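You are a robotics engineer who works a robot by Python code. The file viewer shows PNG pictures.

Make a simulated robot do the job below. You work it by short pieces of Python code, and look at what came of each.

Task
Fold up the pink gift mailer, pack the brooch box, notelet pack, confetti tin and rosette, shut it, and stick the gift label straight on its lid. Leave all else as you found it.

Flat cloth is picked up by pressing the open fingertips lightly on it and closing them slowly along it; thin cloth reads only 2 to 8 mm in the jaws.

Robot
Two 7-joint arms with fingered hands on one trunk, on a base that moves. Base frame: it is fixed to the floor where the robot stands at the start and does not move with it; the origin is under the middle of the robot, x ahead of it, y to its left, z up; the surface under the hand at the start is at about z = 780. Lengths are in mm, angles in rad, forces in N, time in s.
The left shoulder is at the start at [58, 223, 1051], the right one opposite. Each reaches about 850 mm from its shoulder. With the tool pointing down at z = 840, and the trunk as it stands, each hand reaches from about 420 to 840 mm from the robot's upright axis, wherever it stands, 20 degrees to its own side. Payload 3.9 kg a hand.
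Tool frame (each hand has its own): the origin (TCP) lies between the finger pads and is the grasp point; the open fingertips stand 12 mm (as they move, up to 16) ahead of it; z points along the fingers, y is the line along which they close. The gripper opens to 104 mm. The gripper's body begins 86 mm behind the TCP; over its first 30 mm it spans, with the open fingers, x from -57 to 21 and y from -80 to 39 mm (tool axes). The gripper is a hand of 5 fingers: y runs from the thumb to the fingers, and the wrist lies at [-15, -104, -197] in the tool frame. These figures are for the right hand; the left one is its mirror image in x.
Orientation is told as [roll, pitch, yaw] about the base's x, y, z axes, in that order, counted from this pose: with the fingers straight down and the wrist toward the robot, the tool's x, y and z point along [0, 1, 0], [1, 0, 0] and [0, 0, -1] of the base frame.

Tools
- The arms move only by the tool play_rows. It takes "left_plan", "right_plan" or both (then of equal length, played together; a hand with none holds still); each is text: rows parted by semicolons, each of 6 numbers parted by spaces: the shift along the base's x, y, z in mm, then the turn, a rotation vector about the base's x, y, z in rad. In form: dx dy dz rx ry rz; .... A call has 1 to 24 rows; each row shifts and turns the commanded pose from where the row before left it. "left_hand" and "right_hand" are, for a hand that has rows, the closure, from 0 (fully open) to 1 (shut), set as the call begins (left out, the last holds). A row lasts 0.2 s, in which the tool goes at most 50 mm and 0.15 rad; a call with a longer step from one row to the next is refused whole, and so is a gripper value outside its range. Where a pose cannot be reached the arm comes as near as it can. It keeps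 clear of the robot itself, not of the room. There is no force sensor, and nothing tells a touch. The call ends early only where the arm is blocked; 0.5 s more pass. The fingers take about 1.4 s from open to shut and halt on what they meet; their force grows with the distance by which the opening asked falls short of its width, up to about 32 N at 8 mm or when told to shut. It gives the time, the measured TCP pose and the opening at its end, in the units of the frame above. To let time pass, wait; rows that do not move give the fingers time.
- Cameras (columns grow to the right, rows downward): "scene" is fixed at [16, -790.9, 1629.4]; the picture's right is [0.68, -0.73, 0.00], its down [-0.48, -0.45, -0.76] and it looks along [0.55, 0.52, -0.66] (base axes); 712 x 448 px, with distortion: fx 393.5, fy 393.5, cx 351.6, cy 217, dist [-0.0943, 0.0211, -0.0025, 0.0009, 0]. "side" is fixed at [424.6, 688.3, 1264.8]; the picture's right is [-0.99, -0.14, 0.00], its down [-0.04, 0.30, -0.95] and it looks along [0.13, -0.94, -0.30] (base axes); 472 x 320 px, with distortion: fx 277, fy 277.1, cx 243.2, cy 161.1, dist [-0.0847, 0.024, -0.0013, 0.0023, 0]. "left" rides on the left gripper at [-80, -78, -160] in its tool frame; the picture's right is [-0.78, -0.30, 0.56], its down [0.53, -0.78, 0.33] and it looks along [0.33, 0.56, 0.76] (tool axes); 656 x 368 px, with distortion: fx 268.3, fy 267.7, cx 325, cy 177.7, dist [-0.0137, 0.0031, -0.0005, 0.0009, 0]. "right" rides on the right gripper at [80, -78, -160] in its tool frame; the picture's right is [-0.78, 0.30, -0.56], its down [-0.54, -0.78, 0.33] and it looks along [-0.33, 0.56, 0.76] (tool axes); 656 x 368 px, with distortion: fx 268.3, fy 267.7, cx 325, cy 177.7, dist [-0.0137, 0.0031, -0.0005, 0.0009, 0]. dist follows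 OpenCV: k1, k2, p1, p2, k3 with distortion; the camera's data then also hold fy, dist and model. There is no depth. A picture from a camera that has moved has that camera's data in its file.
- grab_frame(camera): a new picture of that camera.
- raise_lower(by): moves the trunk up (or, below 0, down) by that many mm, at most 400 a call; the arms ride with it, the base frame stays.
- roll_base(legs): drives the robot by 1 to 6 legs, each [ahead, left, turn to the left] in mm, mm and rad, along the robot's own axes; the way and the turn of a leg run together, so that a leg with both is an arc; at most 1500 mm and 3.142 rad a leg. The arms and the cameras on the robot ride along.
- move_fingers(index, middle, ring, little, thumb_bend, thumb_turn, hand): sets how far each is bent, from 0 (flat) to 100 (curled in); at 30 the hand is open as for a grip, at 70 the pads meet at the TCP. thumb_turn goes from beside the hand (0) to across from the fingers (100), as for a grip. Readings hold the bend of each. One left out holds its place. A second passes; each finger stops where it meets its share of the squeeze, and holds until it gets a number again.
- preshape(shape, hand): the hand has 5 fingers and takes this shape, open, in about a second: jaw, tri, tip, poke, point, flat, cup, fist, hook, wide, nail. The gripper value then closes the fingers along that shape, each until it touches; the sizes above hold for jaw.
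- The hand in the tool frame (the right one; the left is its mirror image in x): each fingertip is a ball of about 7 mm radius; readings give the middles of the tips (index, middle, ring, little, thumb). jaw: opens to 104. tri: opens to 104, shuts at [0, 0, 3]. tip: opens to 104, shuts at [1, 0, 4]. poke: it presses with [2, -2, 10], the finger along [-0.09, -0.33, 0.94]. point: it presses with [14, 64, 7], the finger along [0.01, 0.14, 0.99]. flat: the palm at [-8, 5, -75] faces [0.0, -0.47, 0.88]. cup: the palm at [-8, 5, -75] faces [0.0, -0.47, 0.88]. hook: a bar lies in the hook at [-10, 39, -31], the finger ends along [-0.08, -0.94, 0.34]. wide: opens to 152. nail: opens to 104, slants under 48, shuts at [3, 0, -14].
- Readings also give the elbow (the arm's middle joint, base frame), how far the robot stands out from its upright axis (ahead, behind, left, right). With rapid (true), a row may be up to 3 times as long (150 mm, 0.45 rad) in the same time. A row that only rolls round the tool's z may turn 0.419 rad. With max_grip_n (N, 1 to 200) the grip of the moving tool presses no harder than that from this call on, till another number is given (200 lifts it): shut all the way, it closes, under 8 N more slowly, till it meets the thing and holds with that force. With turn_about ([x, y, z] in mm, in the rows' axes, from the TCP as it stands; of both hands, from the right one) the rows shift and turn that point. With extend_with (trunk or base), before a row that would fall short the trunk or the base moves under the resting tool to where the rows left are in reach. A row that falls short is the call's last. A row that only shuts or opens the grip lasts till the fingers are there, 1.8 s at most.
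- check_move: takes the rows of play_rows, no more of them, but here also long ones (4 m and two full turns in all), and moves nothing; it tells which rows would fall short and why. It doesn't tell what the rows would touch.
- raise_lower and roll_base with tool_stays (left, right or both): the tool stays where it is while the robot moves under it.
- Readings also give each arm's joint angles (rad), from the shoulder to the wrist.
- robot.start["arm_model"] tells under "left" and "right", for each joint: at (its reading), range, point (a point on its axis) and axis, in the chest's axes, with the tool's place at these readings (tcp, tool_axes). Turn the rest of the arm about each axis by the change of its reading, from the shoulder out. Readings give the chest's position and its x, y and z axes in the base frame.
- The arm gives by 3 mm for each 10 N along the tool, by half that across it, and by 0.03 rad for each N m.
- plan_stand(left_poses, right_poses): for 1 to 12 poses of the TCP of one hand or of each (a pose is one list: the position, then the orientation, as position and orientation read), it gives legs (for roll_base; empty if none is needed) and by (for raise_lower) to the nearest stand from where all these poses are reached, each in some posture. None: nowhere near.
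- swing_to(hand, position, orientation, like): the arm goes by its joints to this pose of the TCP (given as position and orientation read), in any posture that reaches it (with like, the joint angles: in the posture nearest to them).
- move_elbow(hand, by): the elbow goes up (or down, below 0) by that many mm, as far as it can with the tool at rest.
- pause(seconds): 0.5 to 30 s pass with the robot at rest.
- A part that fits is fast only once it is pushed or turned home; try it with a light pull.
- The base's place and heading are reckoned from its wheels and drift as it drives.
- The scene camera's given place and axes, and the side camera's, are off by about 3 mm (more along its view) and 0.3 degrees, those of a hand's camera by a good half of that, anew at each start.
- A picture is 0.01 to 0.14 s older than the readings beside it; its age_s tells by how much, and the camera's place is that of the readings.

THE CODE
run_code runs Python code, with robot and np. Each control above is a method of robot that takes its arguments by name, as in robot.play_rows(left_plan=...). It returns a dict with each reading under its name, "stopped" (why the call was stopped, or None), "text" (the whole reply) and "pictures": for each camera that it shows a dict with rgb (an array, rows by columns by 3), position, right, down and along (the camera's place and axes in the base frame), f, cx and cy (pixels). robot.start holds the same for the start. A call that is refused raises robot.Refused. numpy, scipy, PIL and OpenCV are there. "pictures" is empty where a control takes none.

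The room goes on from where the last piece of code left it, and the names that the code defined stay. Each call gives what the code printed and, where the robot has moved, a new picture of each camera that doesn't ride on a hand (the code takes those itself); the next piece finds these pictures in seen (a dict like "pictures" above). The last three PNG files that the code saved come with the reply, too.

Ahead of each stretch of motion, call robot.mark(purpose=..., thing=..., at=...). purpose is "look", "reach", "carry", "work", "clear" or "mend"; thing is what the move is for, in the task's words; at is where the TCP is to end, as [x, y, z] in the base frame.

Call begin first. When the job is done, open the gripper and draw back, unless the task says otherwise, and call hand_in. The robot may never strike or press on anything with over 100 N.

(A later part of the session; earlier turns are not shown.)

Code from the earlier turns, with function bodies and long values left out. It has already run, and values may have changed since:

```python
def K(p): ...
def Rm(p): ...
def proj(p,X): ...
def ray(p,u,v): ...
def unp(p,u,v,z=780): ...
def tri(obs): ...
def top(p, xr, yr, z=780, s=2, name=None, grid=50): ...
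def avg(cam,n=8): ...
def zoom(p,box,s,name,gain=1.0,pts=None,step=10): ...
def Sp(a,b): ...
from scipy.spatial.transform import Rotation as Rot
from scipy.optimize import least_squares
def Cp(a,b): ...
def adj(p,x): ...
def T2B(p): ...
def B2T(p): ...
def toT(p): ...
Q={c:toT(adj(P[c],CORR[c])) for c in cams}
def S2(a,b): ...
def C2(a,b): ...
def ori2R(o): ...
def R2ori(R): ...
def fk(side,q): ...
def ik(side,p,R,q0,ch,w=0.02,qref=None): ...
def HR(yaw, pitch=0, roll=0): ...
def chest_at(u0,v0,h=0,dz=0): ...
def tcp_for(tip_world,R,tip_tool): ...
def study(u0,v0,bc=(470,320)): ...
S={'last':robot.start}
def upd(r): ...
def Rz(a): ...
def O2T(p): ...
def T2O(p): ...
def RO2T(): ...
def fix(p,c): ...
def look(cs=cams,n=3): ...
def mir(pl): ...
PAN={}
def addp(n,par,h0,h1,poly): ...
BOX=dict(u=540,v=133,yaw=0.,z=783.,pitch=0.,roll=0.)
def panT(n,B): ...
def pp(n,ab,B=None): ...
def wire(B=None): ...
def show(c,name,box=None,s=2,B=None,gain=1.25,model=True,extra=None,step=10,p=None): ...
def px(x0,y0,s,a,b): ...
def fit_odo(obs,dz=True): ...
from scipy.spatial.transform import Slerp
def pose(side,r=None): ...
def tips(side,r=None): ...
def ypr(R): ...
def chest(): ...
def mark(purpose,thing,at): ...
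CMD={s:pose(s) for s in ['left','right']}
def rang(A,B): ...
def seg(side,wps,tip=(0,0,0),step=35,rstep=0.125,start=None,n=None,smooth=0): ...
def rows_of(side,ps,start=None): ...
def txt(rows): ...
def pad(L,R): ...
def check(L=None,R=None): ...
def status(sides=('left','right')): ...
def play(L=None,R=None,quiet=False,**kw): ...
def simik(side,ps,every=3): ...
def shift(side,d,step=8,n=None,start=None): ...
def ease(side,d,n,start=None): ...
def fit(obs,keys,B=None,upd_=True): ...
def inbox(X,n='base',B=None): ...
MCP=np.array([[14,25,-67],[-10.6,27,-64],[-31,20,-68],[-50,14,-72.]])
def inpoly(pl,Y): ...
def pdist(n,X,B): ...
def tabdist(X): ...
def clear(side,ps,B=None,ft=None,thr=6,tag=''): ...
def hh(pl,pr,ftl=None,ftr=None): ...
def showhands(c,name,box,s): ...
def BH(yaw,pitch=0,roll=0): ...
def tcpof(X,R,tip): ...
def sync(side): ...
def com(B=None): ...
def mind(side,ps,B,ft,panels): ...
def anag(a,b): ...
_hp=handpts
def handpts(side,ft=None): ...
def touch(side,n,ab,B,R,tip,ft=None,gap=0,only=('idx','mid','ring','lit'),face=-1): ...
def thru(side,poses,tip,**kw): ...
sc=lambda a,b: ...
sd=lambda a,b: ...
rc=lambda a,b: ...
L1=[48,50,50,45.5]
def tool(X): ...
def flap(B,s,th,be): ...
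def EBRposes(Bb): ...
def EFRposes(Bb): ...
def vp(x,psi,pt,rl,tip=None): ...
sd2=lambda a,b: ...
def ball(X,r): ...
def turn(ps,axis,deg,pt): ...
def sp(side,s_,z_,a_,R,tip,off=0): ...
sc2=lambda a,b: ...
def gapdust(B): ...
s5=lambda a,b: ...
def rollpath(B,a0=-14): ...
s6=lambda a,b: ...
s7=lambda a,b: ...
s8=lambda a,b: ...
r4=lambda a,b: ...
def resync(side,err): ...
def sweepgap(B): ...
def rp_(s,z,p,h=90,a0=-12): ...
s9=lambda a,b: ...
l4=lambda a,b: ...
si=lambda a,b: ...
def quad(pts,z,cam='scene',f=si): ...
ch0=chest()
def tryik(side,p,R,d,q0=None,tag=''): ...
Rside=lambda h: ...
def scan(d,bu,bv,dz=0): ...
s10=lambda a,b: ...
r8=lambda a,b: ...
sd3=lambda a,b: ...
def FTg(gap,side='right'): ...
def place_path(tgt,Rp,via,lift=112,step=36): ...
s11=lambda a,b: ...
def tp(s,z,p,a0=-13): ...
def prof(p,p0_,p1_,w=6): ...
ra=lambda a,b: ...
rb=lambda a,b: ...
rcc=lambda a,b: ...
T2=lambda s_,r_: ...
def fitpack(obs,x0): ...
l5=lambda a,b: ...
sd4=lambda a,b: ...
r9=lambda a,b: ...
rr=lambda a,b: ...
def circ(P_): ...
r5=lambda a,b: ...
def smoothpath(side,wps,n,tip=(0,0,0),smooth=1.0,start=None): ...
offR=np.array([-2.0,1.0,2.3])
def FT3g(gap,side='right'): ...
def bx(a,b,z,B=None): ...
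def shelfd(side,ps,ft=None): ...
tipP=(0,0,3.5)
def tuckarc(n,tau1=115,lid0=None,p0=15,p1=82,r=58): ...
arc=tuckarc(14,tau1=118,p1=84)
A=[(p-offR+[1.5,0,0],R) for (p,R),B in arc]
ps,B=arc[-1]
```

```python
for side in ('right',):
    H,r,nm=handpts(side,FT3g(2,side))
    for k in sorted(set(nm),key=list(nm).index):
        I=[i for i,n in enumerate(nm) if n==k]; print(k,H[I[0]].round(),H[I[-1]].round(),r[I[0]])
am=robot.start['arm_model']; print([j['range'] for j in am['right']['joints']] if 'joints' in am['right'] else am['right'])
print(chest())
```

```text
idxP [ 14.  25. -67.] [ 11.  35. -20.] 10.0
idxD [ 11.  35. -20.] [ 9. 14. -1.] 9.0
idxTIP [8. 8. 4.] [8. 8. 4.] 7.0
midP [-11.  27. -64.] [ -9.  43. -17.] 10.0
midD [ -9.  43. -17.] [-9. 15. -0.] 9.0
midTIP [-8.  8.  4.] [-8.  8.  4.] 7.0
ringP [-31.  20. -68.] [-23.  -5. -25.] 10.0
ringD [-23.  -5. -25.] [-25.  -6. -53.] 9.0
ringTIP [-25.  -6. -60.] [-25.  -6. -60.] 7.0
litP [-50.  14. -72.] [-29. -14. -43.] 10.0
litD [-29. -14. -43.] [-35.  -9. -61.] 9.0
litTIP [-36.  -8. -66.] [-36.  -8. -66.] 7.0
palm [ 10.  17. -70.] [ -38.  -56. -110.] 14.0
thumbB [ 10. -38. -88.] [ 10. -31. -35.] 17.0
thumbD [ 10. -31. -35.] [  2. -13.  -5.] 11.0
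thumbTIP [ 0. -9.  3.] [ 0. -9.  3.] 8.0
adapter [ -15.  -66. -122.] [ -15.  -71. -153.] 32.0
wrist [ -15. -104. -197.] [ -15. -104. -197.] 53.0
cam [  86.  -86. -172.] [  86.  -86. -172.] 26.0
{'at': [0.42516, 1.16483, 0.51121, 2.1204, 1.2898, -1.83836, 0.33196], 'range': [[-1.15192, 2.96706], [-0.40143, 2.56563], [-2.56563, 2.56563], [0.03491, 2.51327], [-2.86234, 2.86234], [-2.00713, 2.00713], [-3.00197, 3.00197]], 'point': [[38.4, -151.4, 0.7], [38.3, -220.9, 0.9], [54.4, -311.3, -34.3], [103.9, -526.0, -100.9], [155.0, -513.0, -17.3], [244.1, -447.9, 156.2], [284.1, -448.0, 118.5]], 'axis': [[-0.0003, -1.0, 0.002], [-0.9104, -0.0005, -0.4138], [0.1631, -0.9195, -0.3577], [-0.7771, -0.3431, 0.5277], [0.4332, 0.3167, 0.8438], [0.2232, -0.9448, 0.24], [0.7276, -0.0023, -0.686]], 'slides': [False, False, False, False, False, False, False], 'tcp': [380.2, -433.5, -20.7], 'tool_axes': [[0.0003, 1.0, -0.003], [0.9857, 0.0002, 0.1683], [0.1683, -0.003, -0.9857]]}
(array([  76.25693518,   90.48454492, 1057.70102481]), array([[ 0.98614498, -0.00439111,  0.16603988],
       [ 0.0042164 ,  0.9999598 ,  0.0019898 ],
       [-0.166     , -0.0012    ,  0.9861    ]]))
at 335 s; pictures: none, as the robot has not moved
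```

```python
def Bst(theta=None,phi=None,tau=None,back=None,B=None):
    C=dict(B or BOX)
    if back is not None: C['back']=back
    if theta is not None: C['lid']=theta-(C['back']-90)
    if phi is not None:
        if np.ndim(phi): C['dustL'],C['dustR']=phi
        else: C['dustL']=C['dustR']=phi
    if tau is not None: C['tuck']=tau
    return C
def flappose(side,B,m,w,x=98,d=46):
    n='dustR' if side=='right' else 'dustL'; s=-1 if side=='right' else 1
    Rp,_=panT(n,B); ex,ey,ez=Rp.T   # ex: up the lid, ey: +b when flat, ez: inner face normal
    z=-s*ey; y=-ez; xx=np.cross(y,z); Ra=np.column_stack([xx,y,z])
    Rm=Rot.from_rotvec(ex*np.radians(m)*s).as_matrix()   # m>0: hand leads the fold
    Ra=Rm@Ra
    yv=Ra[:,1]; sg=np.sign(np.cross(yv,Ra[:,2])@(-ex))
    Ra=Rot.from_rotvec(yv*np.radians(w)*sg).as_matrix()@Ra
    return tcpof(pp(n,(149+x,s*(97+d)),B),Ra,tipP)
def armrep(side,ps,q0,d=(-100,30)):
    ch=(ch0[0]+np.array([*d,0.]),ch0[1]); q,e,er=ik(side,ps[0],ps[1],q0,ch,w=0.01); J=fk(side,q)[2]
    return q,'%s e%.0f/%.2f el%s wr%s'%(q.round(2),e,er,(ch[0]+ch[1]@J[3]).round(0),(ch[0]+ch[1]@J[5]).round(0))
ch0=chest()
def evalpath(keys,x=98,d=46,roll=(-100,30),ikp=True):
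    qs={'left':np.array(S['last']['left_joint angles']),'right':np.array(S['last']['right_joint angles'])}
    for th,phi,m,w in keys:
        B=Bst(th,phi,55); ps={s:flappose(s,B,m,w,x,d) for s in qs}
        print('--- th',th,'phi',phi,'m',m,'w',w,'hh',hh(ps['left'],ps['right'],FT3g(2,'left'),FT3g(2)))
        for s in qs:
            t=''
            if ikp: qs[s],t=armrep(s,ps[s],qs[s],roll)
            clear(s,ps[s],B=B,ft=FT3g(2,s),thr=15,tag='%s %s %s sh %s'%(s[0],inbox(ps[s][0]).round(),t,shelfd(s,ps[s],FT3g(2,s))))
evalpath([(-10,(0,15),20,20),(-10,45,0,20),(-10,98,-30,20),(15,98,-30,25),(30,98,-30,32),(45,98,-30,42)])
```

```text
--- th -10 phi (0, 15) m 20 w 20 hh thumbTIP-thumbTIP 262
l [ 95. 146. 175.] [ 1.23  0.79 -0.76  1.42  1.27 -0.78  1.31] e0/0.00 el[229. 569. 945.] wr[ 501.  474. 1039.] sh idxTIP 249 | dustL:midTIP -1o
r [  82. -144.  177.] [ 1.53  0.63 -1.28  1.54  0.72 -0.78  2.16] e0/0.00 el[ 288. -276. 1002.] wr[ 493.  -58. 1047.] sh idxP 118 | dustR:midTIP -1o
--- th -10 phi 45 m 0 w 20 hh thumbTIP-thumbTIP 232
l [ 62. 132. 181.] [ 1.11  0.71 -0.68  1.83  0.46 -1.2   2.06] e0/0.00 el[229. 550. 911.] wr[ 430.  372. 1053.] sh thumbB 239 | dustL:thumbTIP -0i
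r [  62. -132.  181.] [ 1.52  0.58 -1.27  1.69  0.5  -1.07  2.41] e0/0.00 el[ 295. -263.  998.] wr[ 456.  -13. 1053.] sh idxP 128 | dustR:thumbTIP -0i
--- th -10 phi 98 m -30 w 20 hh wrist-wrist 27
l [ 48.  92. 183.] [ 1.2   0.43 -0.85  1.83  0.02 -1.72  2.34] e0/0.00 el[281. 470. 908.] wr[ 418.  244. 1057.] sh thumbB 204 | dustL:idxTIP -2o
r [ 48. -92. 183.] [ 1.57  0.28 -1.35  1.62  0.29 -1.64  2.7 ] e0/0.00 el[ 332. -172. 1005.] wr[ 427.  112. 1057.] sh idxP 145 | dustR:idxTIP -2o
--- th 15 phi 98 m -30 w 25 hh wrist-wrist 23
l [  6.  92. 161.] [ 1.01  0.54 -1.02  2.01 -0.43 -1.59  2.61] e0/0.00 el[236. 500. 866.] wr[358. 238. 957.] sh idxTIP 250 | dustL:idxTIP -3o
r [  6. -92. 161.] [ 1.45  0.34 -1.55  1.81 -0.18 -1.7   2.97] e0/0.00 el[ 319. -190.  966.] wr[366. 110. 957.] sh idxP 191 | dustR:idxTIP -3o
--- th 30 phi 98 m -30 w 32 hh wrist-wrist 16
l [-13.  92. 140.] [ 0.93  0.56 -1.13  1.99 -0.69 -1.57  2.74] e0/0.00 el[218. 506. 850.] wr[340. 233. 901.] sh idxTIP 272 | dustL:idxTIP -3o
r [-13. -92. 140.] [ 1.33  0.33 -1.59  1.8  -0.46 -1.74  3.  ] e0/0.00 el[ 306. -187.  928.] wr[348. 112. 902.] sh idxP 222 | dustR:idxTIP -3o
--- th 45 phi 98 m -30 w 42 hh wrist-wrist 1
l [-26.  92. 114.] [ 0.88  0.55 -1.21  1.92 -0.89 -1.6   2.83] e0/0.00 el[208. 501. 837.] wr[332. 225. 853.] sh idxTIP 296 | front:litP -8i; earFL:litP -7o; dustL:idxTIP -4o; outL:litP -5i; spL:litP -5o; inL:litP -5i
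r [-26. -92. 114.] [ 1.21  0.3  -1.6   1.73 -0.68 -1.76  3.  ] e0/0.00 el[ 291. -178.  892.] wr[339. 119. 853.] sh idxD 251 | front:litP -8i; earFR:litP -7o; dustR:idxTIP -4o; outR:litP -8i; spR:litP -5o; inR:litD -3o
at 335 s; pictures: none, as the robot has not moved
```

```python
def flappose(side,B,m,w,x=104,d=42):
    n='dustR' if side=='right' else 'dustL'; s=-1 if side=='right' else 1
    Rp,_=panT(n,B); ex,ey,ez=Rp.T
    z=-s*ey; y=-ez; xx=np.cross(y,z); Ra=np.column_stack([xx,y,z])
    sg=np.sign(np.cross(y,z)@(-ex))
    Rw=Rot.from_rotvec(y*np.radians(w)*sg).as_matrix()
    Ra=Rw@Rot.from_rotvec(ex*np.radians(m)*s).as_matrix()@Ra
    return tcpof(pp(n,(149+x,s*(97+d)),B),Ra,tipP)
for w in (40,55):
    print('=========',w)
    evalpath([(-10,(0,15),20,w),(-10,45,0,w),(-10,98,-30,w),(15,98,-30,w),(30,98,-30,w),(42,98,-30,w)],x=104,d=42)
```

```text
========= 40
--- th -10 phi (0, 15) m 20 w 40 hh thumbTIP-thumbTIP 255
l [ 96. 142. 182.] [ 1.32  0.74 -0.78  1.42  1.13 -0.93  1.08] e0/0.00 el[248. 558. 962.] wr[ 507.  450. 1077.] sh idxTIP 239 | dustL:thumbTIP -0i
r [  85. -140.  184.] [ 1.59  0.55 -1.25  1.48  0.77 -0.96  1.75] e0/0.00 el[ 304. -253. 1018.] wr[ 502.  -34. 1084.] sh idxP 91 | dustR:thumbTIP -0i
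--- th -10 phi 45 m 0 w 40 hh cam-cam 192
l [ 66. 129. 187.] [ 1.39  0.64 -0.85  1.64  0.67 -1.48  1.84] e0/0.00 el[272. 531. 972.] wr[ 467.  350. 1117.] sh cam 209 | dustL:thumbTIP -0i
r [  66. -129.  187.] [ 1.66  0.45 -1.25  1.48  0.79 -1.32  2.03] e0/0.00 el[ 319. -223. 1035.] wr[ 490.   14. 1117.] sh idxP 100 | dustR:thumbTIP -0i
--- th -10 phi 98 m -30 w 40 hh wrist-wrist 46
l [ 54.  93. 189.] [ 1.44  0.39 -0.84  1.57  0.49 -1.9   2.44] e0/0.00 el[312. 457. 972.] wr[ 472.  257. 1133.] sh cam 178 | dustL:thumbD -2i
r [ 54. -93. 189.] [ 1.68  0.2  -1.21  1.35  0.73 -1.71  2.63] e0/0.00 el[ 340. -145. 1041.] wr[ 482.  106. 1133.] sh cam 109 | dustR:thumbD -2i
--- th 15 phi 98 m -30 w 40 hh wrist-wrist 46
l [  9.  93. 168.] [ 1.19  0.55 -0.97  2.01  0.08 -1.74  2.72] e0/0.00 el[263. 505. 910.] wr[ 373.  250. 1032.] sh thumbB 239 | dustL:thumbD -2i
r [  9. -93. 168.] [ 1.51  0.35 -1.36  1.82  0.25 -1.68  2.99] e0/0.00 el[ 323. -194.  985.] wr[ 383.  100. 1032.] sh idxP 189 | dustR:thumbD -2i
--- th 30 phi 98 m -30 w 40 hh wrist-wrist 46
l [-12.  93. 147.] [ 1.04  0.62 -1.1   2.08 -0.3  -1.61  2.92] e0/0.00 el[232. 522. 881.] wr[338. 248. 954.] sh thumbTIP 269 | dustL:thumbD -2i
r [-12. -93. 147.] [ 1.22  0.36 -1.32  1.9  -0.26 -1.64  3.  ] e0/0.00 el[ 292. -196.  904.] wr[348.  97. 954.] sh idxTIP 218 | dustR:thumbD -2i
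--- th 42 phi 98 m -30 w 40 hh wrist-wrist 46
l [-25.  93. 127.] [ 0.8   0.58 -1.04  2.03 -0.7  -1.44  3.  ] e0/0.00 el[190. 512. 829.] wr[326. 247. 887.] sh idxTIP 289 | front:litP -2o; earFL:litP -1o; dustL:thumbD -2i; outL:litP -4i; spL:litP -1o; inL:litP 1i
r [-25. -93. 127.] [ 0.93  0.32 -1.19  1.85 -0.71 -1.45  3.  ] e0/0.00 el[ 240. -185.  829.] wr[336.  96. 887.] sh idxTIP 241 | front:litP -2o; earFR:litP -1o; dustR:thumbD -2i; outR:litP -3o; spR:litP -1o; inR:litP 2i
========= 55
--- th -10 phi (0, 15) m 20 w 55 hh cam-cam 203
l [ 96. 141. 183.] [ 1.44  0.7  -0.88  1.39  1.04 -1.07  0.98] e0/0.00 el[264. 547. 986.] wr[ 514.  424. 1107.] sh cam 227 | dustL:thumbTIP -0i
r [  85. -139.  185.] [ 1.61  0.44 -1.18  1.39  0.77 -1.17  1.48] e0/0.00 el[ 318. -223. 1023.] wr[ 512.   -7. 1112.] sh idxP 80 | dustR:thumbTIP -0i
--- th -10 phi 45 m 0 w 55 hh cam-cam 123
l [ 67. 128. 188.] [ 1.57  0.55 -0.97  1.45  0.77 -1.64  1.68] e0/0.00 el[ 298.  505. 1013.] wr[ 501.  327. 1150.] sh cam 159 | dustL:thumbTIP -0i
r [  67. -128.  188.] [ 1.7   0.29 -1.17  1.26  0.84 -1.53  1.76] e0/0.00 el[ 335. -176. 1048.] wr[ 520.   41. 1150.] sh cam 85 | dustR:thumbTIP -0i
--- th -10 phi 98 m -30 w 55 hh wrist-wrist 57
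l [ 54.  93. 190.] [ 1.58  0.34 -0.88  1.31  0.72 -1.97  2.37] e0/0.00 el[ 325.  441. 1013.] wr[ 518.  266. 1169.] sh cam 153 | tuck:thumbB 6i; dustL:thumbD -2i
r [ 54. -93. 190.] [ 1.71  0.08 -1.08  1.05  0.83 -1.82  2.42] e0/0.00 el[ 343. -106. 1054.] wr[ 529.  104. 1169.] sh cam 55 | tuck:thumbB 6i; dustR:thumbD -2i
--- th 15 phi 98 m -30 w 55 hh wrist-wrist 57
l [  9.  93. 169.] [ 1.32  0.53 -0.93  1.9   0.42 -1.85  2.66] e0/0.00 el[283. 499. 944.] wr[ 401.  258. 1084.] sh thumbB 230 | tuck:thumbB 6i; dustL:thumbD -2i
r [  9. -93. 169.] [ 1.49  0.3  -1.16  1.71  0.48 -1.77  2.79] e0/0.00 el[ 327. -177.  983.] wr[ 412.   96. 1084.] sh thumbB 183 | tuck:thumbB 6i; dustR:thumbD -2i
--- th 30 phi 98 m -30 w 55 hh wrist-wrist 57
l [-12.  93. 148.] [ 1.17  0.62 -1.04  2.09  0.09 -1.72  2.83] e0/0.00 el[252. 522. 911.] wr[ 352.  255. 1012.] sh thumbB 265 | tuck:thumbB 6i; dustL:thumbD -2i
r [-12. -93. 148.] [ 1.38  0.37 -1.3   1.9   0.15 -1.71  2.97] e0/0.00 el[ 310. -200.  949.] wr[ 363.   92. 1012.] sh idxTIP 218 | tuck:thumbB 6i; dustR:thumbD -2i
--- th 42 phi 98 m -30 w 55 hh wrist-wrist 57
l [-25.  93. 127.] [ 1.06  0.66 -1.16  2.12 -0.24 -1.62  2.99] e0/0.00 el[228. 533. 888.] wr[327. 253. 946.] sh thumbTIP 289 | front:litP 13o; tuck:thumbB 6i; earFL:litP 15o; dustL:thumbD -2i; outL:litP 13i
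r [-25. -93. 127.] [ 1.17  0.38 -1.3   1.94 -0.24 -1.63  3.  ] e0/0.00 el[ 282. -202.  891.] wr[338.  91. 946.] sh idxTIP 241 | front:litP 13o; tuck:thumbB 6i; earFR:litP 15o; dustR:thumbD -2i; outR:litP 14o
at 335 s; pictures: none, as the robot has not moved
```

```python
keys=[(-10,(0,15),20,50),(-10,45,0,50),(-10,75,-18,50),(-10,98,-30,50),(5,98,-30,50),(20,98,-30,50),(32,98,-30,50),(42,98,-30,50)]
for roll in [(0,0),(-60,30),(-100,30),(-100,70),(-140,50),(-140,90)]:
    print('== roll',roll)
    for s in ('left','right'):
        q=np.array(S['last'][s+'_joint angles']); q=np.array([1.4,.7,-.9,1.4,1.,-1.,1.]); qq=[]
        for th,phi,m,w in keys:
            ps=flappose(s,Bst(th,phi,55),m,w,101,42); q,t=armrep(s,ps,q,roll); qq.append(q)
            if (th,phi) in ((-10,(0,15)),(-10,98),(42,98)): print('  ',s[0],th,t)
```

```text
== roll (0, 0)
   l -10 [ 1.27  1.04 -0.81  1.83  1.13 -1.02  1.19] e0/0.00 el[278. 591. 982.] wr[ 511.  433. 1095.]
   l -10 [ 1.59  0.66 -1.04  1.88  0.98 -2.01  2.71] e0/0.00 el[ 379.  505. 1021.] wr[ 501.  263. 1155.]
   l 42 [ 0.82  0.81 -1.16  2.44 -0.51 -1.72  3.  ] e0/0.00 el[263. 541. 866.] wr[327. 251. 924.]
   r -10 [ 1.38  0.47 -0.96  1.85  0.58 -1.46  1.67] e0/0.00 el[ 401. -263.  961.] wr[ 508.  -17. 1101.]
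   r -10 [ 1.66  0.16 -1.14  1.58  0.89 -2.01  2.8 ] e0/0.00 el[ 441. -164. 1035.] wr[ 512.  105. 1155.]
   r 42 [ 1.08  0.28 -1.45  2.13 -0.51 -1.91  3.  ] e0/0.00 el[ 371. -201.  859.] wr[337.  93. 924.]
== roll (-60, 30)
   l -10 [ 1.35  0.83 -0.85  1.6   1.06 -1.04  1.13] e0/0.00 el[273. 577. 974.] wr[ 511.  433. 1095.]
   l -10 [ 1.53  0.45 -0.93  1.6   0.76 -2.01  2.54] e0/0.00 el[ 351.  475. 1001.] wr[ 501.  263. 1155.]
   l 42 [ 0.95  0.68 -1.18  2.22 -0.43 -1.67  3.  ] e0/0.00 el[246. 537. 867.] wr[327. 251. 924.]
   r -10 [ 1.42  0.48 -0.95  1.62  0.64 -1.29  1.53] e0/0.00 el[ 343. -236.  971.] wr[ 508.  -17. 1101.]
   r -10 [ 1.51  0.09 -0.87  1.38  0.56 -2.01  2.45] e0/0.00 el[ 378. -113.  993.] wr[ 512.  105. 1155.]
   r 42 [ 1.08  0.38 -1.32  2.04 -0.44 -1.7   3.  ] e0/0.00 el[ 305. -203.  866.] wr[337.  93. 924.]
== roll (-100, 30)
   l -10 [ 1.4   0.73 -0.86  1.4   1.08 -1.02  1.02] e0/0.00 el[258. 553. 979.] wr[ 511.  433. 1095.]
   l -10 [ 1.54  0.37 -0.89  1.41  0.67 -1.94  2.42] e0/0.00 el[ 320.  451. 1001.] wr[ 501.  263. 1155.]
   l 42 [ 0.99  0.64 -1.15  2.09 -0.39 -1.57  3.  ] e0/0.00 el[218. 528. 871.] wr[327. 251. 924.]
   r -10 [ 1.46  0.42 -0.97  1.43  0.66 -1.2   1.45] e0/0.00 el[ 314. -217.  981.] wr[ 508.  -17. 1101.]
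   r -10 [ 1.58  0.05 -0.9   1.17  0.57 -1.88  2.38] e0/0.00 el[ 341. -101. 1012.] wr[ 512.  105. 1155.]
   r 42 [ 1.1   0.36 -1.28  1.91 -0.4  -1.58  3.  ] e0/0.00 el[ 270. -198.  870.] wr[337.  93. 924.]
== roll (-100, 70)
   l -10 [ 1.41  0.66 -0.89  1.43  0.99 -1.04  1.12] e0/0.00 el[271. 576. 977.] wr[ 511.  433. 1095.]
   l -10 [ 1.55  0.27 -0.9   1.37  0.63 -1.96  2.46] e0/0.00 el[ 329.  460. 1003.] wr[ 501.  263. 1155.]
   l 42 [ 1.03  0.53 -1.21  2.04 -0.41 -1.65  3.  ] e0/0.00 el[240. 536. 867.] wr[327. 251. 924.]
   r -10 [ 1.45  0.5  -0.94  1.45  0.72 -1.17  1.39] e0/0.00 el[ 302. -203.  980.] wr[ 508.  -17. 1101.]
   r -10 [ 1.56  0.16 -0.89  1.26  0.61 -1.88  2.36] e0/0.00 el[ 338.  -95. 1008.] wr[ 512.  105. 1155.]
   r 42 [ 1.07  0.48 -1.24  1.98 -0.38 -1.53  3.  ] e0/0.00 el[ 255. -194.  873.] wr[337.  93. 924.]
== roll (-140, 50)
   l -10 [ 1.46  0.59 -0.88  1.19  1.06 -0.98  0.94] e0/0.00 el[247. 536. 987.] wr[ 511.  433. 1095.]
   l -10 [ 1.6   0.25 -0.92  1.17  0.63 -1.83  2.36] e0/0.00 el[ 293.  434. 1018.] wr[ 501.  263. 1155.]
   l 42 [ 1.05  0.55 -1.15  1.93 -0.37 -1.51  3.  ] e0/0.00 el[201. 522. 873.] wr[327. 251. 924.]
   r -10 [ 1.51  0.38 -0.97  1.22  0.73 -1.09  1.32] e0/0.00 el[ 280. -186.  994.] wr[ 508.  -17. 1101.]
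   r -10 [ 1.64  0.05 -0.93  0.96  0.6  -1.74  2.29] e0/0.00 el[ 303.  -78. 1034.] wr[ 512.  105. 1155.]
   r 42 [ 1.11  0.39 -1.22  1.81 -0.36 -1.45  3.  ] e0/0.00 el[ 231. -187.  877.] wr[337.  93. 924.]
== roll (-140, 90)
   l -10 [ 1.47  0.53 -0.91  1.22  0.99 -0.99  1.04] e0/0.00 el[257. 558. 987.] wr[ 511.  433. 1095.]
   l -10 [ 1.61  0.16 -0.93  1.11  0.6  -1.84  2.39] e0/0.00 el[ 298.  444. 1022.] wr[ 501.  263. 1155.]
   l 42 [ 1.08  0.44 -1.2   1.87 -0.4  -1.57  3.  ] e0/0.00 el[218. 529. 871.] wr[327. 251. 924.]
   r -10 [ 1.5   0.46 -0.95  1.24  0.78 -1.07  1.26] e0/0.00 el[ 270. -170.  993.] wr[ 508.  -17. 1101.]
   r -10 [ 1.62  0.15 -0.93  1.05  0.63 -1.75  2.27] e0/0.00 el[ 301.  -71. 1028.] wr[ 512.  105. 1155.]
   r 42 [ 1.07  0.5  -1.17  1.87 -0.34 -1.39  2.99] e0/0.00 el[ 214. -180.  876.] wr[337.  93. 924.]
at 335 s; pictures: none, as the robot has not moved
```

```python
B55=Bst(-10,(0,15),55)
gR=flappose('right',B55,20,50,101,42); gL=flappose('left',B55,20,50,101,42)
preR=(gR[0]-gR[1][:,2]*50,gR[1]); preL=(gL[0]-gL[1][:,2]*50,gL[1])
print(inbox(gR[0]),inbox(preR[0]),gR[1].round(2))
p0,Ra=CMD['right']
def mixR(Ra,Rb,t): return Slerp([0,1],Rot.from_matrix([Ra,Rb]))(t).as_matrix()
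rel=[(p0+np.array([-1,0,5.])*k,Ra) for k in range(1,6)]
w2=[(bx(10,10,232),mixR(Ra,gR[1],0.05)),(bx(-15,-60,245),mixR(Ra,gR[1],0.4)),(bx(10,-150,245),mixR(Ra,gR[1],0.8)),preR]
go=seg('right',w2,step=32,smooth=0.8,start=rel[-1])
for i,ps in enumerate(go): clear('right',ps,B=B55,ft=FT3g(55),thr=30,tag='%d %s sh:%s hh:%s'%(i,inbox(ps[0]).round(),shelfd('right',ps,FT3g(55)),hh(pose('left'),ps,None,FT3g(55))))
for ps in seg('right',[gR],step=12,start=preR): clear('right',ps,B=B55,ft=FT3g(55),thr=30,tag='%s sh:%s'%(inbox(ps[0]).round(),shelfd('right',ps,FT3g(55))))
simik('right',rel+go)
```

```text
[  84.34036058 -139.30110425  181.47247879] [  66.62512856 -164.04709774  221.14370716] [[ 0.26  0.91  0.32]
 [ 0.76 -0.39  0.52]
 [ 0.6   0.11 -0.79]]
0 [ 18.   9. 229.] sh:midTIP 134 hh:palm-thumbB 71 | tuck:midTIP 17i
1 [  5.  -5. 235.] sh:midTIP 134 hh:idxP-thumbB 88 | tuck:midTIP 27i
2 [ -2. -23. 238.] sh:midD 131 hh:idxP-thumbB 107 | 
3 [ -8. -40. 241.] sh:midD 131 hh:idxP-thumbB 127 | 
4 [-12. -58. 244.] sh:midD 129 hh:idxP-thumbB 147 | 
5 [-10. -77. 245.] sh:midP 121 hh:midP-thumbTIP 164 | 
6 [ -5. -97. 245.] sh:midP 110 hh:midP-thumbTIP 180 | tuck:idxTIP 29i
7 [   1. -116.  245.] sh:midP 99 hh:midP-thumbTIP 197 | 
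8 [   6. -136.  245.] sh:midP 91 hh:midP-thumbTIP 215 | 
9 [  19. -150.  241.] sh:idxP 80 hh:midP-thumbTIP 226 | 
10 [  42. -158.  232.] sh:idxP 70 hh:palm-thumbTIP 229 | 
11 [  67. -164.  221.] sh:idxP 62 hh:palm-thumbTIP 232 | 
[  70. -159.  213.] sh:idxP 66 | dustR:midTIP 26o
[  74. -154.  205.] sh:idxP 70 | dustR:midTIP 21o
[  77. -149.  197.] sh:idxP 75 | dustR:midTIP 20o
[  81. -144.  189.] sh:idxP 80 | dustR:ringP 13i
[  84. -139.  181.] sh:idxP 86 | dustR:ringP 6i
0 [ 1.7  -0.06 -2.02  1.65 -0.55 -1.87  1.92] 0.0 elbow [ 440.  -92. 1031.] wrist [416. 179. 899.]
3 [ 1.72 -0.05 -2.    1.68 -0.53 -1.87  1.89] 0.0 elbow [ 441.  -95. 1040.] wrist [413. 179. 914.]
6 [ 1.75  0.04 -1.87  1.93 -0.42 -1.95  1.84] 0.0 elbow [ 443. -122. 1051.] wrist [366. 158. 964.]
9 [ 1.71  0.24 -1.6   2.17 -0.13 -1.93  1.86] 0.0 elbow [ 439. -186. 1044.] wrist [ 347.  103. 1037.]
12 [ 1.65  0.47 -1.31  2.24  0.26 -1.76  1.88] 0.0 elbow [ 416. -260. 1032.] wrist [ 377.   32. 1100.]
15 [ 1.58  0.61 -1.1   2.05  0.65 -1.52  1.8 ] 0.0 elbow [ 393. -302. 1019.] wrist [ 453.  -29. 1137.]
16 [ 1.56  0.6  -1.06  1.91  0.76 -1.44  1.74] 0.0 elbow [ 393. -300. 1014.] wrist [ 492.  -43. 1140.]
at 335 s; pictures: none, as the robot has not moved
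```

```python
ps=pose('right'); tt=(np.array(tips('right'))-ps[0])@ps[1]; print(tt.round(1))
H,r,nm=handpts('right',tt); X=H@ps[1].T+ps[0]
ex=[X[[i for i,n in enumerate(nm) if n.startswith(f)]] for f in ('idx','mid','ring','lit')]
show('scene','a.png',box=(275,145,335,200),s=16,gain=2.2,model=False,extra=ex)
show('side','b.png',box=(185,145,250,200),s=15,gain=2.2,model=False,extra=ex)
show('left','c.png',s=1.5,gain=1.6,model=False,extra=ex)
```

```text
[[  7.4   2.4   4.1]
 [ -7.9   4.4   4.1]
 [-25.6  -4.5 -65.4]
 [-37.1  -5.4 -70.8]
 [  0.4 -10.1   2.8]]
at 335 s; pictures: a.png, b.png, c.png
```

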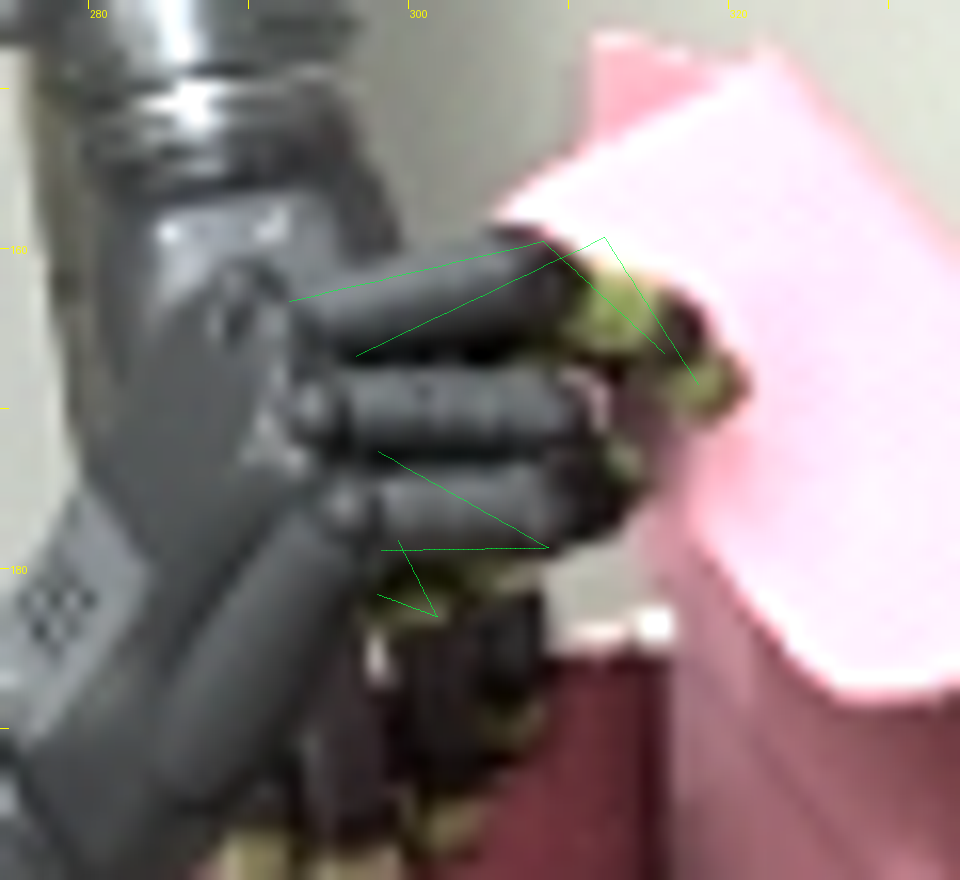

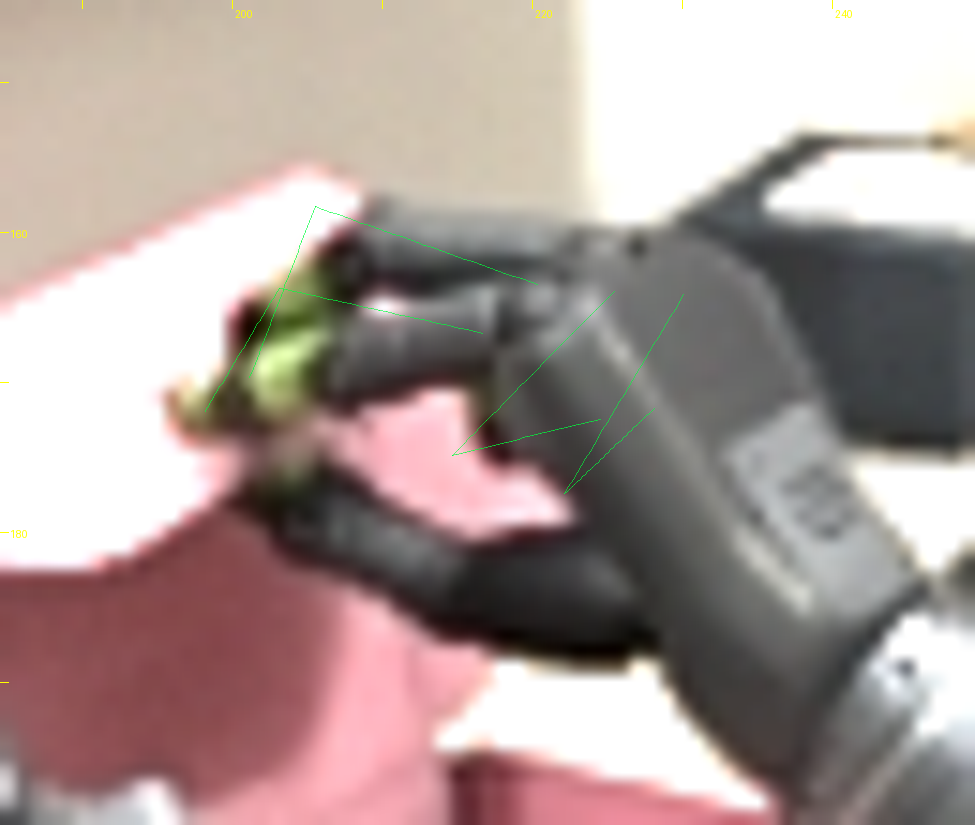

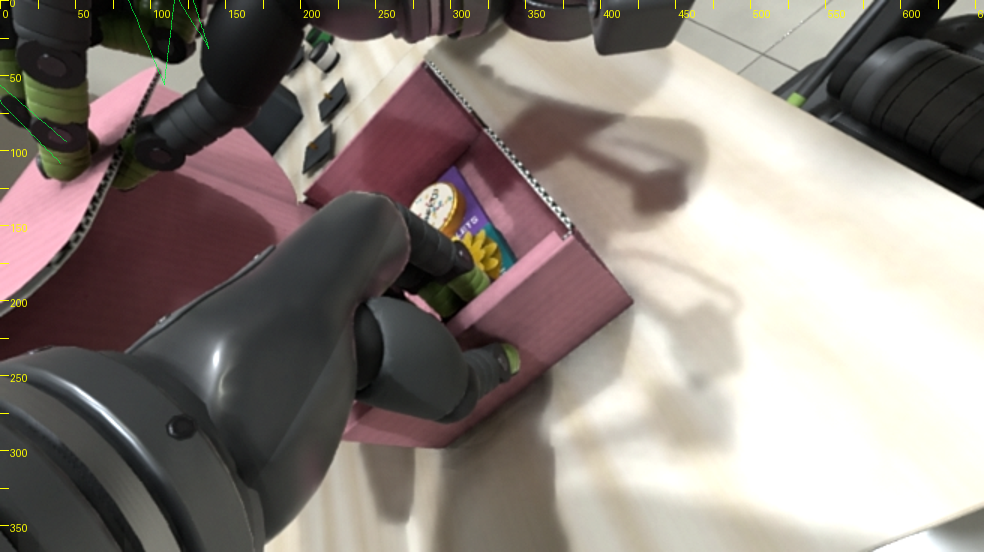

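```python
ps=pose('right')
def ontool(c,uv,xval):
    f=lambda yz: proj(Q[c],ps[0]+ps[1]@np.array([xval,*yz]))[0]-np.array(uv)
    return least_squares(f,[10,-30]).x.round(1)
for nme,uv,xv in [('ringMCP',(275+320/16,145+410/16),-30),('ringPIP',(275+580/16,145+410/16),-28),('litMCP',(275+350/16,145+510/16),-48),('litPIP',(275+570/16,145+490/16),-43),('litDIP',(275+610/16,145+480/16),-42),('midPIP',(275+530/16,145+260/16),-9),('midtip',(275+700/16,145+385/16),-8)]:
    print(nme,ontool('scene',np.array(uv)-.5,xv))
print('idxPIP side',ontool('side',(185+350/15-.5,145+370/15-.5),11),'idxMCP',ontool('side',(185+520/15-.5,145+320/15-.5),14),'midPIP',ontool('side',(185+370/15-.5,145+235/15-.5),-9))
print(MCP,L1)
```

```text
ringMCP [ 30.4 -78.4]
ringPIP [ 18.  -28.4]
litMCP [ 21.  -80.1]
litPIP [ 12.  -36.7]
litDIP [ 11.6 -28.5]
midPIP [ 38.6 -30.2]
midtip [4.4 4.3]
idxPIP side [ 14.6 -34.2] idxMCP [ 28.1 -75.6] midPIP [ 35.2 -28. ]
[[ 14.   25.  -67. ]
 [-10.6  27.  -64. ]
 [-31.   20.  -68. ]
 [-50.   14.  -72. ]] [48, 50, 50, 45.5]
at 335 s; pictures: none, as the robot has not moved
```

```python
_hp_old=_hp
def _hp(side,ft=None):
    H,r,nm=_hp_old(side,ft); m=np.array([1 if side=='right' else -1,1,1])
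    f=np.array(S['last'][side+'_fingertips'] if ft is None else ft,float)
    if f[2,2]<-50:
        k=np.array([not n.startswith(('ring','lit')) for n in nm]); H=list(H[k]); r=list(r[k]); nm=[n for n,x in zip(nm,k) if x]
        for name,pts in (('ring',[(-30,28,-78),(-28,15,-30),(-27,-12,-42),(-25.6,-4.5,-65)]),('lit',[(-48,21,-80),(-43,11,-35),(-40,-11,-47),(-37,-5,-71)])):
            pts=np.array(pts,float)*m
            for j,sfx in enumerate('PMD'):
                for t in np.linspace(0,1,5): H.append(pts[j]+(pts[j+1]-pts[j])*t); r.append(9.5 if j==0 else 8.5); nm.append(name+sfx)
        H=np.array(H); r=np.array(r)
    return H,r,nm
def clear2(side,ps,B,ft,thr=10,tag='',skip=('TIP',)):
    H,r,nm=handpts(side,ft); X=H@ps[1].T+ps[0]; res=[]
    for n in PAN:
        d,Y=pdist(n,X,B); d=d-r-.8
        for g in ('idx','mid','thumb','ring','lit','palm','adapter','wrist','cam'):
            I=[i for i,x in enumerate(nm) if x.startswith(g) and not (n.startswith('dust') and (x.endswith(skip) or (x.endswith('D') and g in('idx','mid','thumb'))))]
            if not I: continue
            i=I[int(np.argmin(d[I]))]
            if d[i]<thr: res.append('%s:%s %.0f%s'%(n,nm[i],d[i],'i' if Y[i,2]>0 else 'o'))
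    d=tabdist(X)-r; i=d.argmin()
    if d[i]<thr+20: res.append('TABLE:%s %.0f'%(nm[i],d[i]))
    print(tag,'|','; '.join(res))
for x,d,w in [(101,42,50),(103,45,50),(103,45,45),(100,48,45),(103,45,55)]:
    print('==',x,d,w)
    for th,phi,m in [(-10,15,20),(-10,45,0),(-10,75,-18),(-10,98,-30),(36,98,-30),(42,98,-30)]:
        B=Bst(th,phi,55); clear2('right',flappose('right',B,m,w,x,d),B,FT3g(2),tag='  %d %d'%(th,phi))
```

```text
== 101 42 50
  -10 15 | dustR:ringP 8o
  -10 45 | 
  -10 75 | 
  -10 98 | 
  36 98 | outR:litP 10o; spR:litP 10o
  42 98 | front:litM 2i; earFR:litP 0o; outR:litP -4o; spR:litP -4o; inR:litM 1i
== 103 45 50
  -10 15 | 
  -10 45 | 
  -10 75 | 
  -10 98 | 
  36 98 | outR:litP 10o; spR:litP 10o
  42 98 | front:litM 0i; earFR:litP -1o; outR:ringP 10o; outR:litP -4o; spR:ringP 10o; spR:litP -4o; inR:litM -0i
== 103 45 45
  -10 15 | 
  -10 45 | 
  -10 75 | 
  -10 98 | 
  36 98 | earFR:litP 10o; outR:litP 7o; spR:litP 7o; inR:litP 9i
  42 98 | front:litM -2i; earFR:litM -3o; outR:ringP 8o; outR:litP -6o; spR:ringP 8o; spR:litP -6o; inR:litM -4i
== 100 48 45
  -10 15 | 
  -10 45 | 
  -10 75 | 
  -10 98 | 
  36 98 | front:litM 9i; earFR:litP 6o; outR:litP 3o; spR:litP 3o; inR:litP 5i
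  42 98 | front:ringM 7i; front:litM -6i; earFR:ringM 7o; earFR:litM -7i; outR:ringP 4o; outR:litM -8i; spR:ringP 4o; spR:litM -9i; inR:ringM 6i; inR:litM -7i
== 103 45 55
  -10 15 | 
  -10 45 | 
  -10 75 | 
  -10 98 | tuck:thumbB 9i
  36 98 | tuck:thumbB 9i
  42 98 | front:litM 3i; tuck:thumbB 9i; earFR:litP 2o; outR:litP -1o; spR:litP -1o; inR:litP 2i
at 335 s; pictures: none, as the robot has not moved
```

```python
XD=(104,37); WW=51
for th,phi,m in [(-10,15,20),(-10,45,0),(-10,75,-18),(-10,98,-30),(38,98,-30),(42,98,-30)]:
    B=Bst(th,phi,55); clear2('right',flappose('right',B,m,WW,*XD),B,FT3g(2),thr=12,tag='  %d %d'%(th,phi))
gR=flappose('right',B55,20,WW,*XD); preR=(gR[0]-gR[1][:,2]*50,gR[1])
w2=[(bx(8,10,232),mixR(Ra,gR[1],0.05)),(bx(-15,-60,245),mixR(Ra,gR[1],0.4)),(bx(10,-150,245),mixR(Ra,gR[1],0.8)),(preR[0]-offR,preR[1])]
rel=[(p0+np.array([-1,0,5.5])*k,Ra) for k in range(1,6)]
go=seg('right',w2,step=32,smooth=0.8,start=rel[-1])
mark('clear','tuck flap of the pink gift mailer',rel[-1][0])
ok=play(R=rel,right_hand=0.47,max_grip_n=5,quiet=True)
look(['scene','side'],1); show('side','c.png',box=(130,90,310,270),s=5,B=Bst(-10,(0,15),58))
print(inbox(np.array(tips('right'))).round())
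```

```text
-10 15 | dustR:ringP 4o
  -10 45 | dustR:ringM 7o
  -10 75 | dustR:ringM 11o
  -10 98 | tuck:thumbB 7i
  38 98 | tuck:thumbB 7i; outR:litP 11o; spR:litP 11o
  42 98 | front:litM 8i; tuck:thumbB 7i; earFR:litP 6o; outR:litP 2o; spR:litP 2o; inR:litP 6i
[[ 48.  29. 260.]
 [ 49.  11. 260.]
 [-18.  -6. 223.]
 [-23. -17. 222.]
 [ 39.  20. 188.]]
at 337 s; pictures: scene, side, c.png
```

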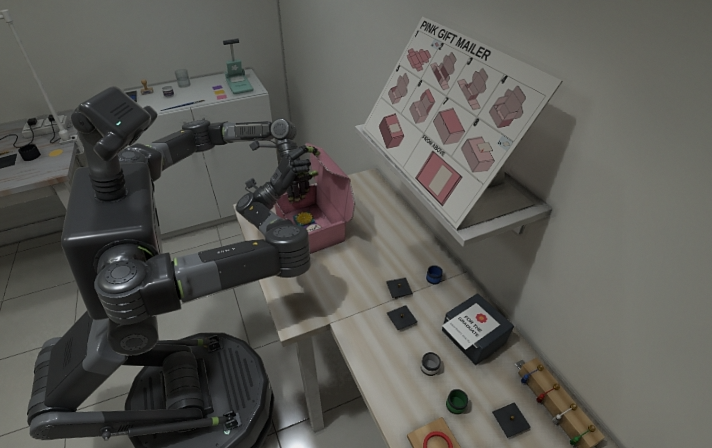

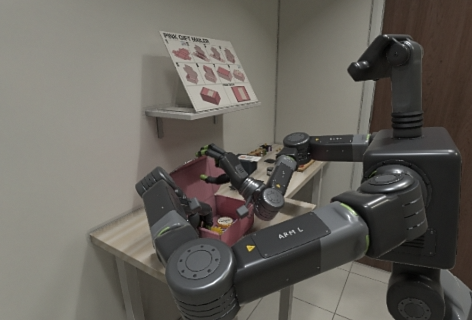

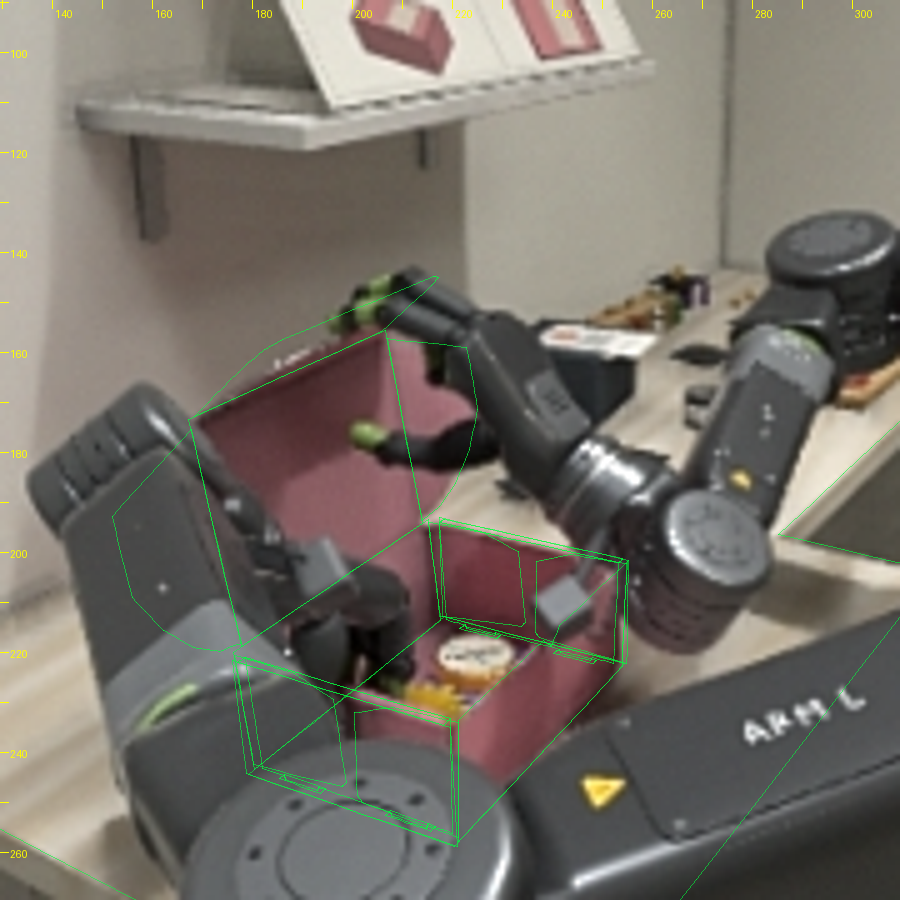

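```python
B73=Bst(-10,(0,15),73)
w2=[(bx(2,12,230),mixR(Ra,gR[1],0.03)),(bx(-24,-60,240),mixR(Ra,gR[1],0.4)),(bx(0,-152,243),mixR(Ra,gR[1],0.8)),(preR[0]-offR,preR[1])]
go=seg('right',w2,step=32,smooth=0.8)
for i,ps in enumerate(go): clear2('right',ps,B73,FT3g(55),thr=25,tag='%d %s hh:%s'%(i,inbox(ps[0]).round(),hh(pose('left'),ps,None,FT3g(55))))
check(R=go)
```

```text
0 [ 15.  12. 227.] hh:palm-thumbB 67 | tuck:idxTIP 13o; tuck:midTIP 13o
1 [ -1.   2. 231.] hh:idxP-thumbB 81 | 
2 [ -8. -14. 234.] hh:idxP-thumbB 98 | 
3 [-14. -31. 236.] hh:idxP-thumbB 116 | 
4 [-19. -47. 238.] hh:idxP-thumbB 135 | 
5 [-21. -65. 240.] hh:midP-thumbTIP 153 | 
6 [-18. -84. 241.] hh:midP-thumbTIP 169 | 
7 [ -13. -103.  241.] hh:midP-thumbTIP 185 | 
8 [  -8. -123.  242.] hh:midP-thumbTIP 203 | 
9 [  -1. -141.  242.] hh:midP-thumbTIP 219 | 
10 [  15. -153.  238.] hh:midP-thumbTIP 227 | 
11 [  42. -157.  230.] hh:palm-thumbTIP 228 | 
12 [  71. -160.  222.] hh:palm-thumbTIP 228 | 
every row is in reach
right fingertips at the last pose, as now bent (base frame): [[657.0, -241.0, 1014.0], [648.0, -251.0, 1004.0], [581.0, -252.0, 1037.0], [571.0, -260.0, 1035.0], [603.0, -196.0, 1001.0]]
at 337 s; pictures: scene, side
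```

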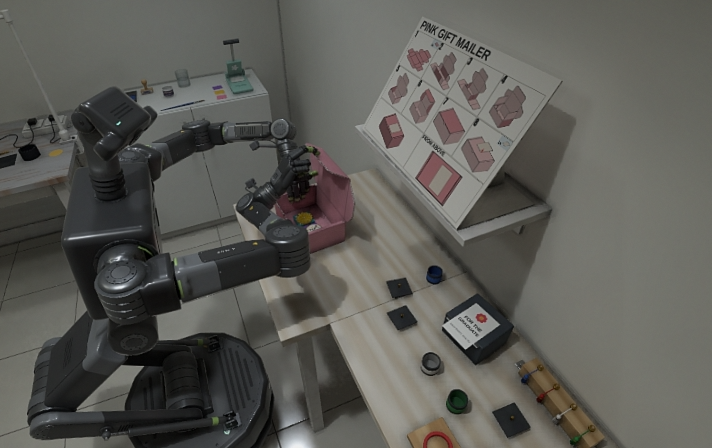

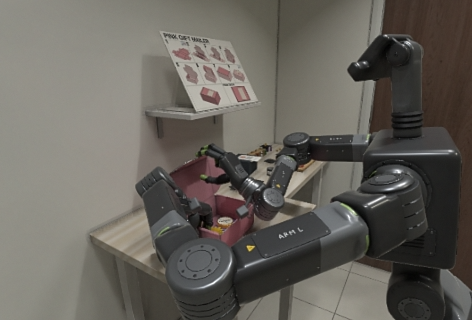

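```python
mark('reach','right dust flap of the pink gift mailer',go[-1][0])
play(R=go)
look()
BOX['tuck']=68
show('scene','a.png',box=(270,110,400,270),s=6)
show('side','b.png',box=(140,110,290,270),s=6)
show('right','c.png',s=1.5)
```

```text
left tcp [556.6 294.6 832.7] [-94.9   4.1   0.1] err [0.2 1.2 4.4] [-0.5 -0.1  0.2] q [ 1.41  0.91 -1.17  1.56  2.   -1.35 -1.1 ] gap 1.9 bend [70.0, 70.0, 71.0, 72.0, 67.0, 100.0]
   tips [[550.0, 286.6, 830.3], [567.2, 286.6, 829.1], [583.6, 286.9, 834.3], [598.5, 289.6, 845.4], [557.9, 305.4, 828.9]]
right tcp [ 656.7   36.3 1007.4] [-23.2   6.2  36.1] err [-1.5  2.3  2.3] [ 0.2  0.3 -0.1] q [ 1.3   0.35 -0.67  1.89  0.52 -1.69  1.45] gap 55.7 bend [49.0, 49.0, 95.0, 96.0, 48.0, 100.0]
   tips [[691.1, 32.1, 1013.3], [687.5, 18.2, 1002.7], [626.7, -8.5, 1036.6], [620.2, -20.4, 1034.7], [625.1, 51.9, 1001.4]]
at 340 s; pictures: scene, side, a.png, b.png, c.png
```

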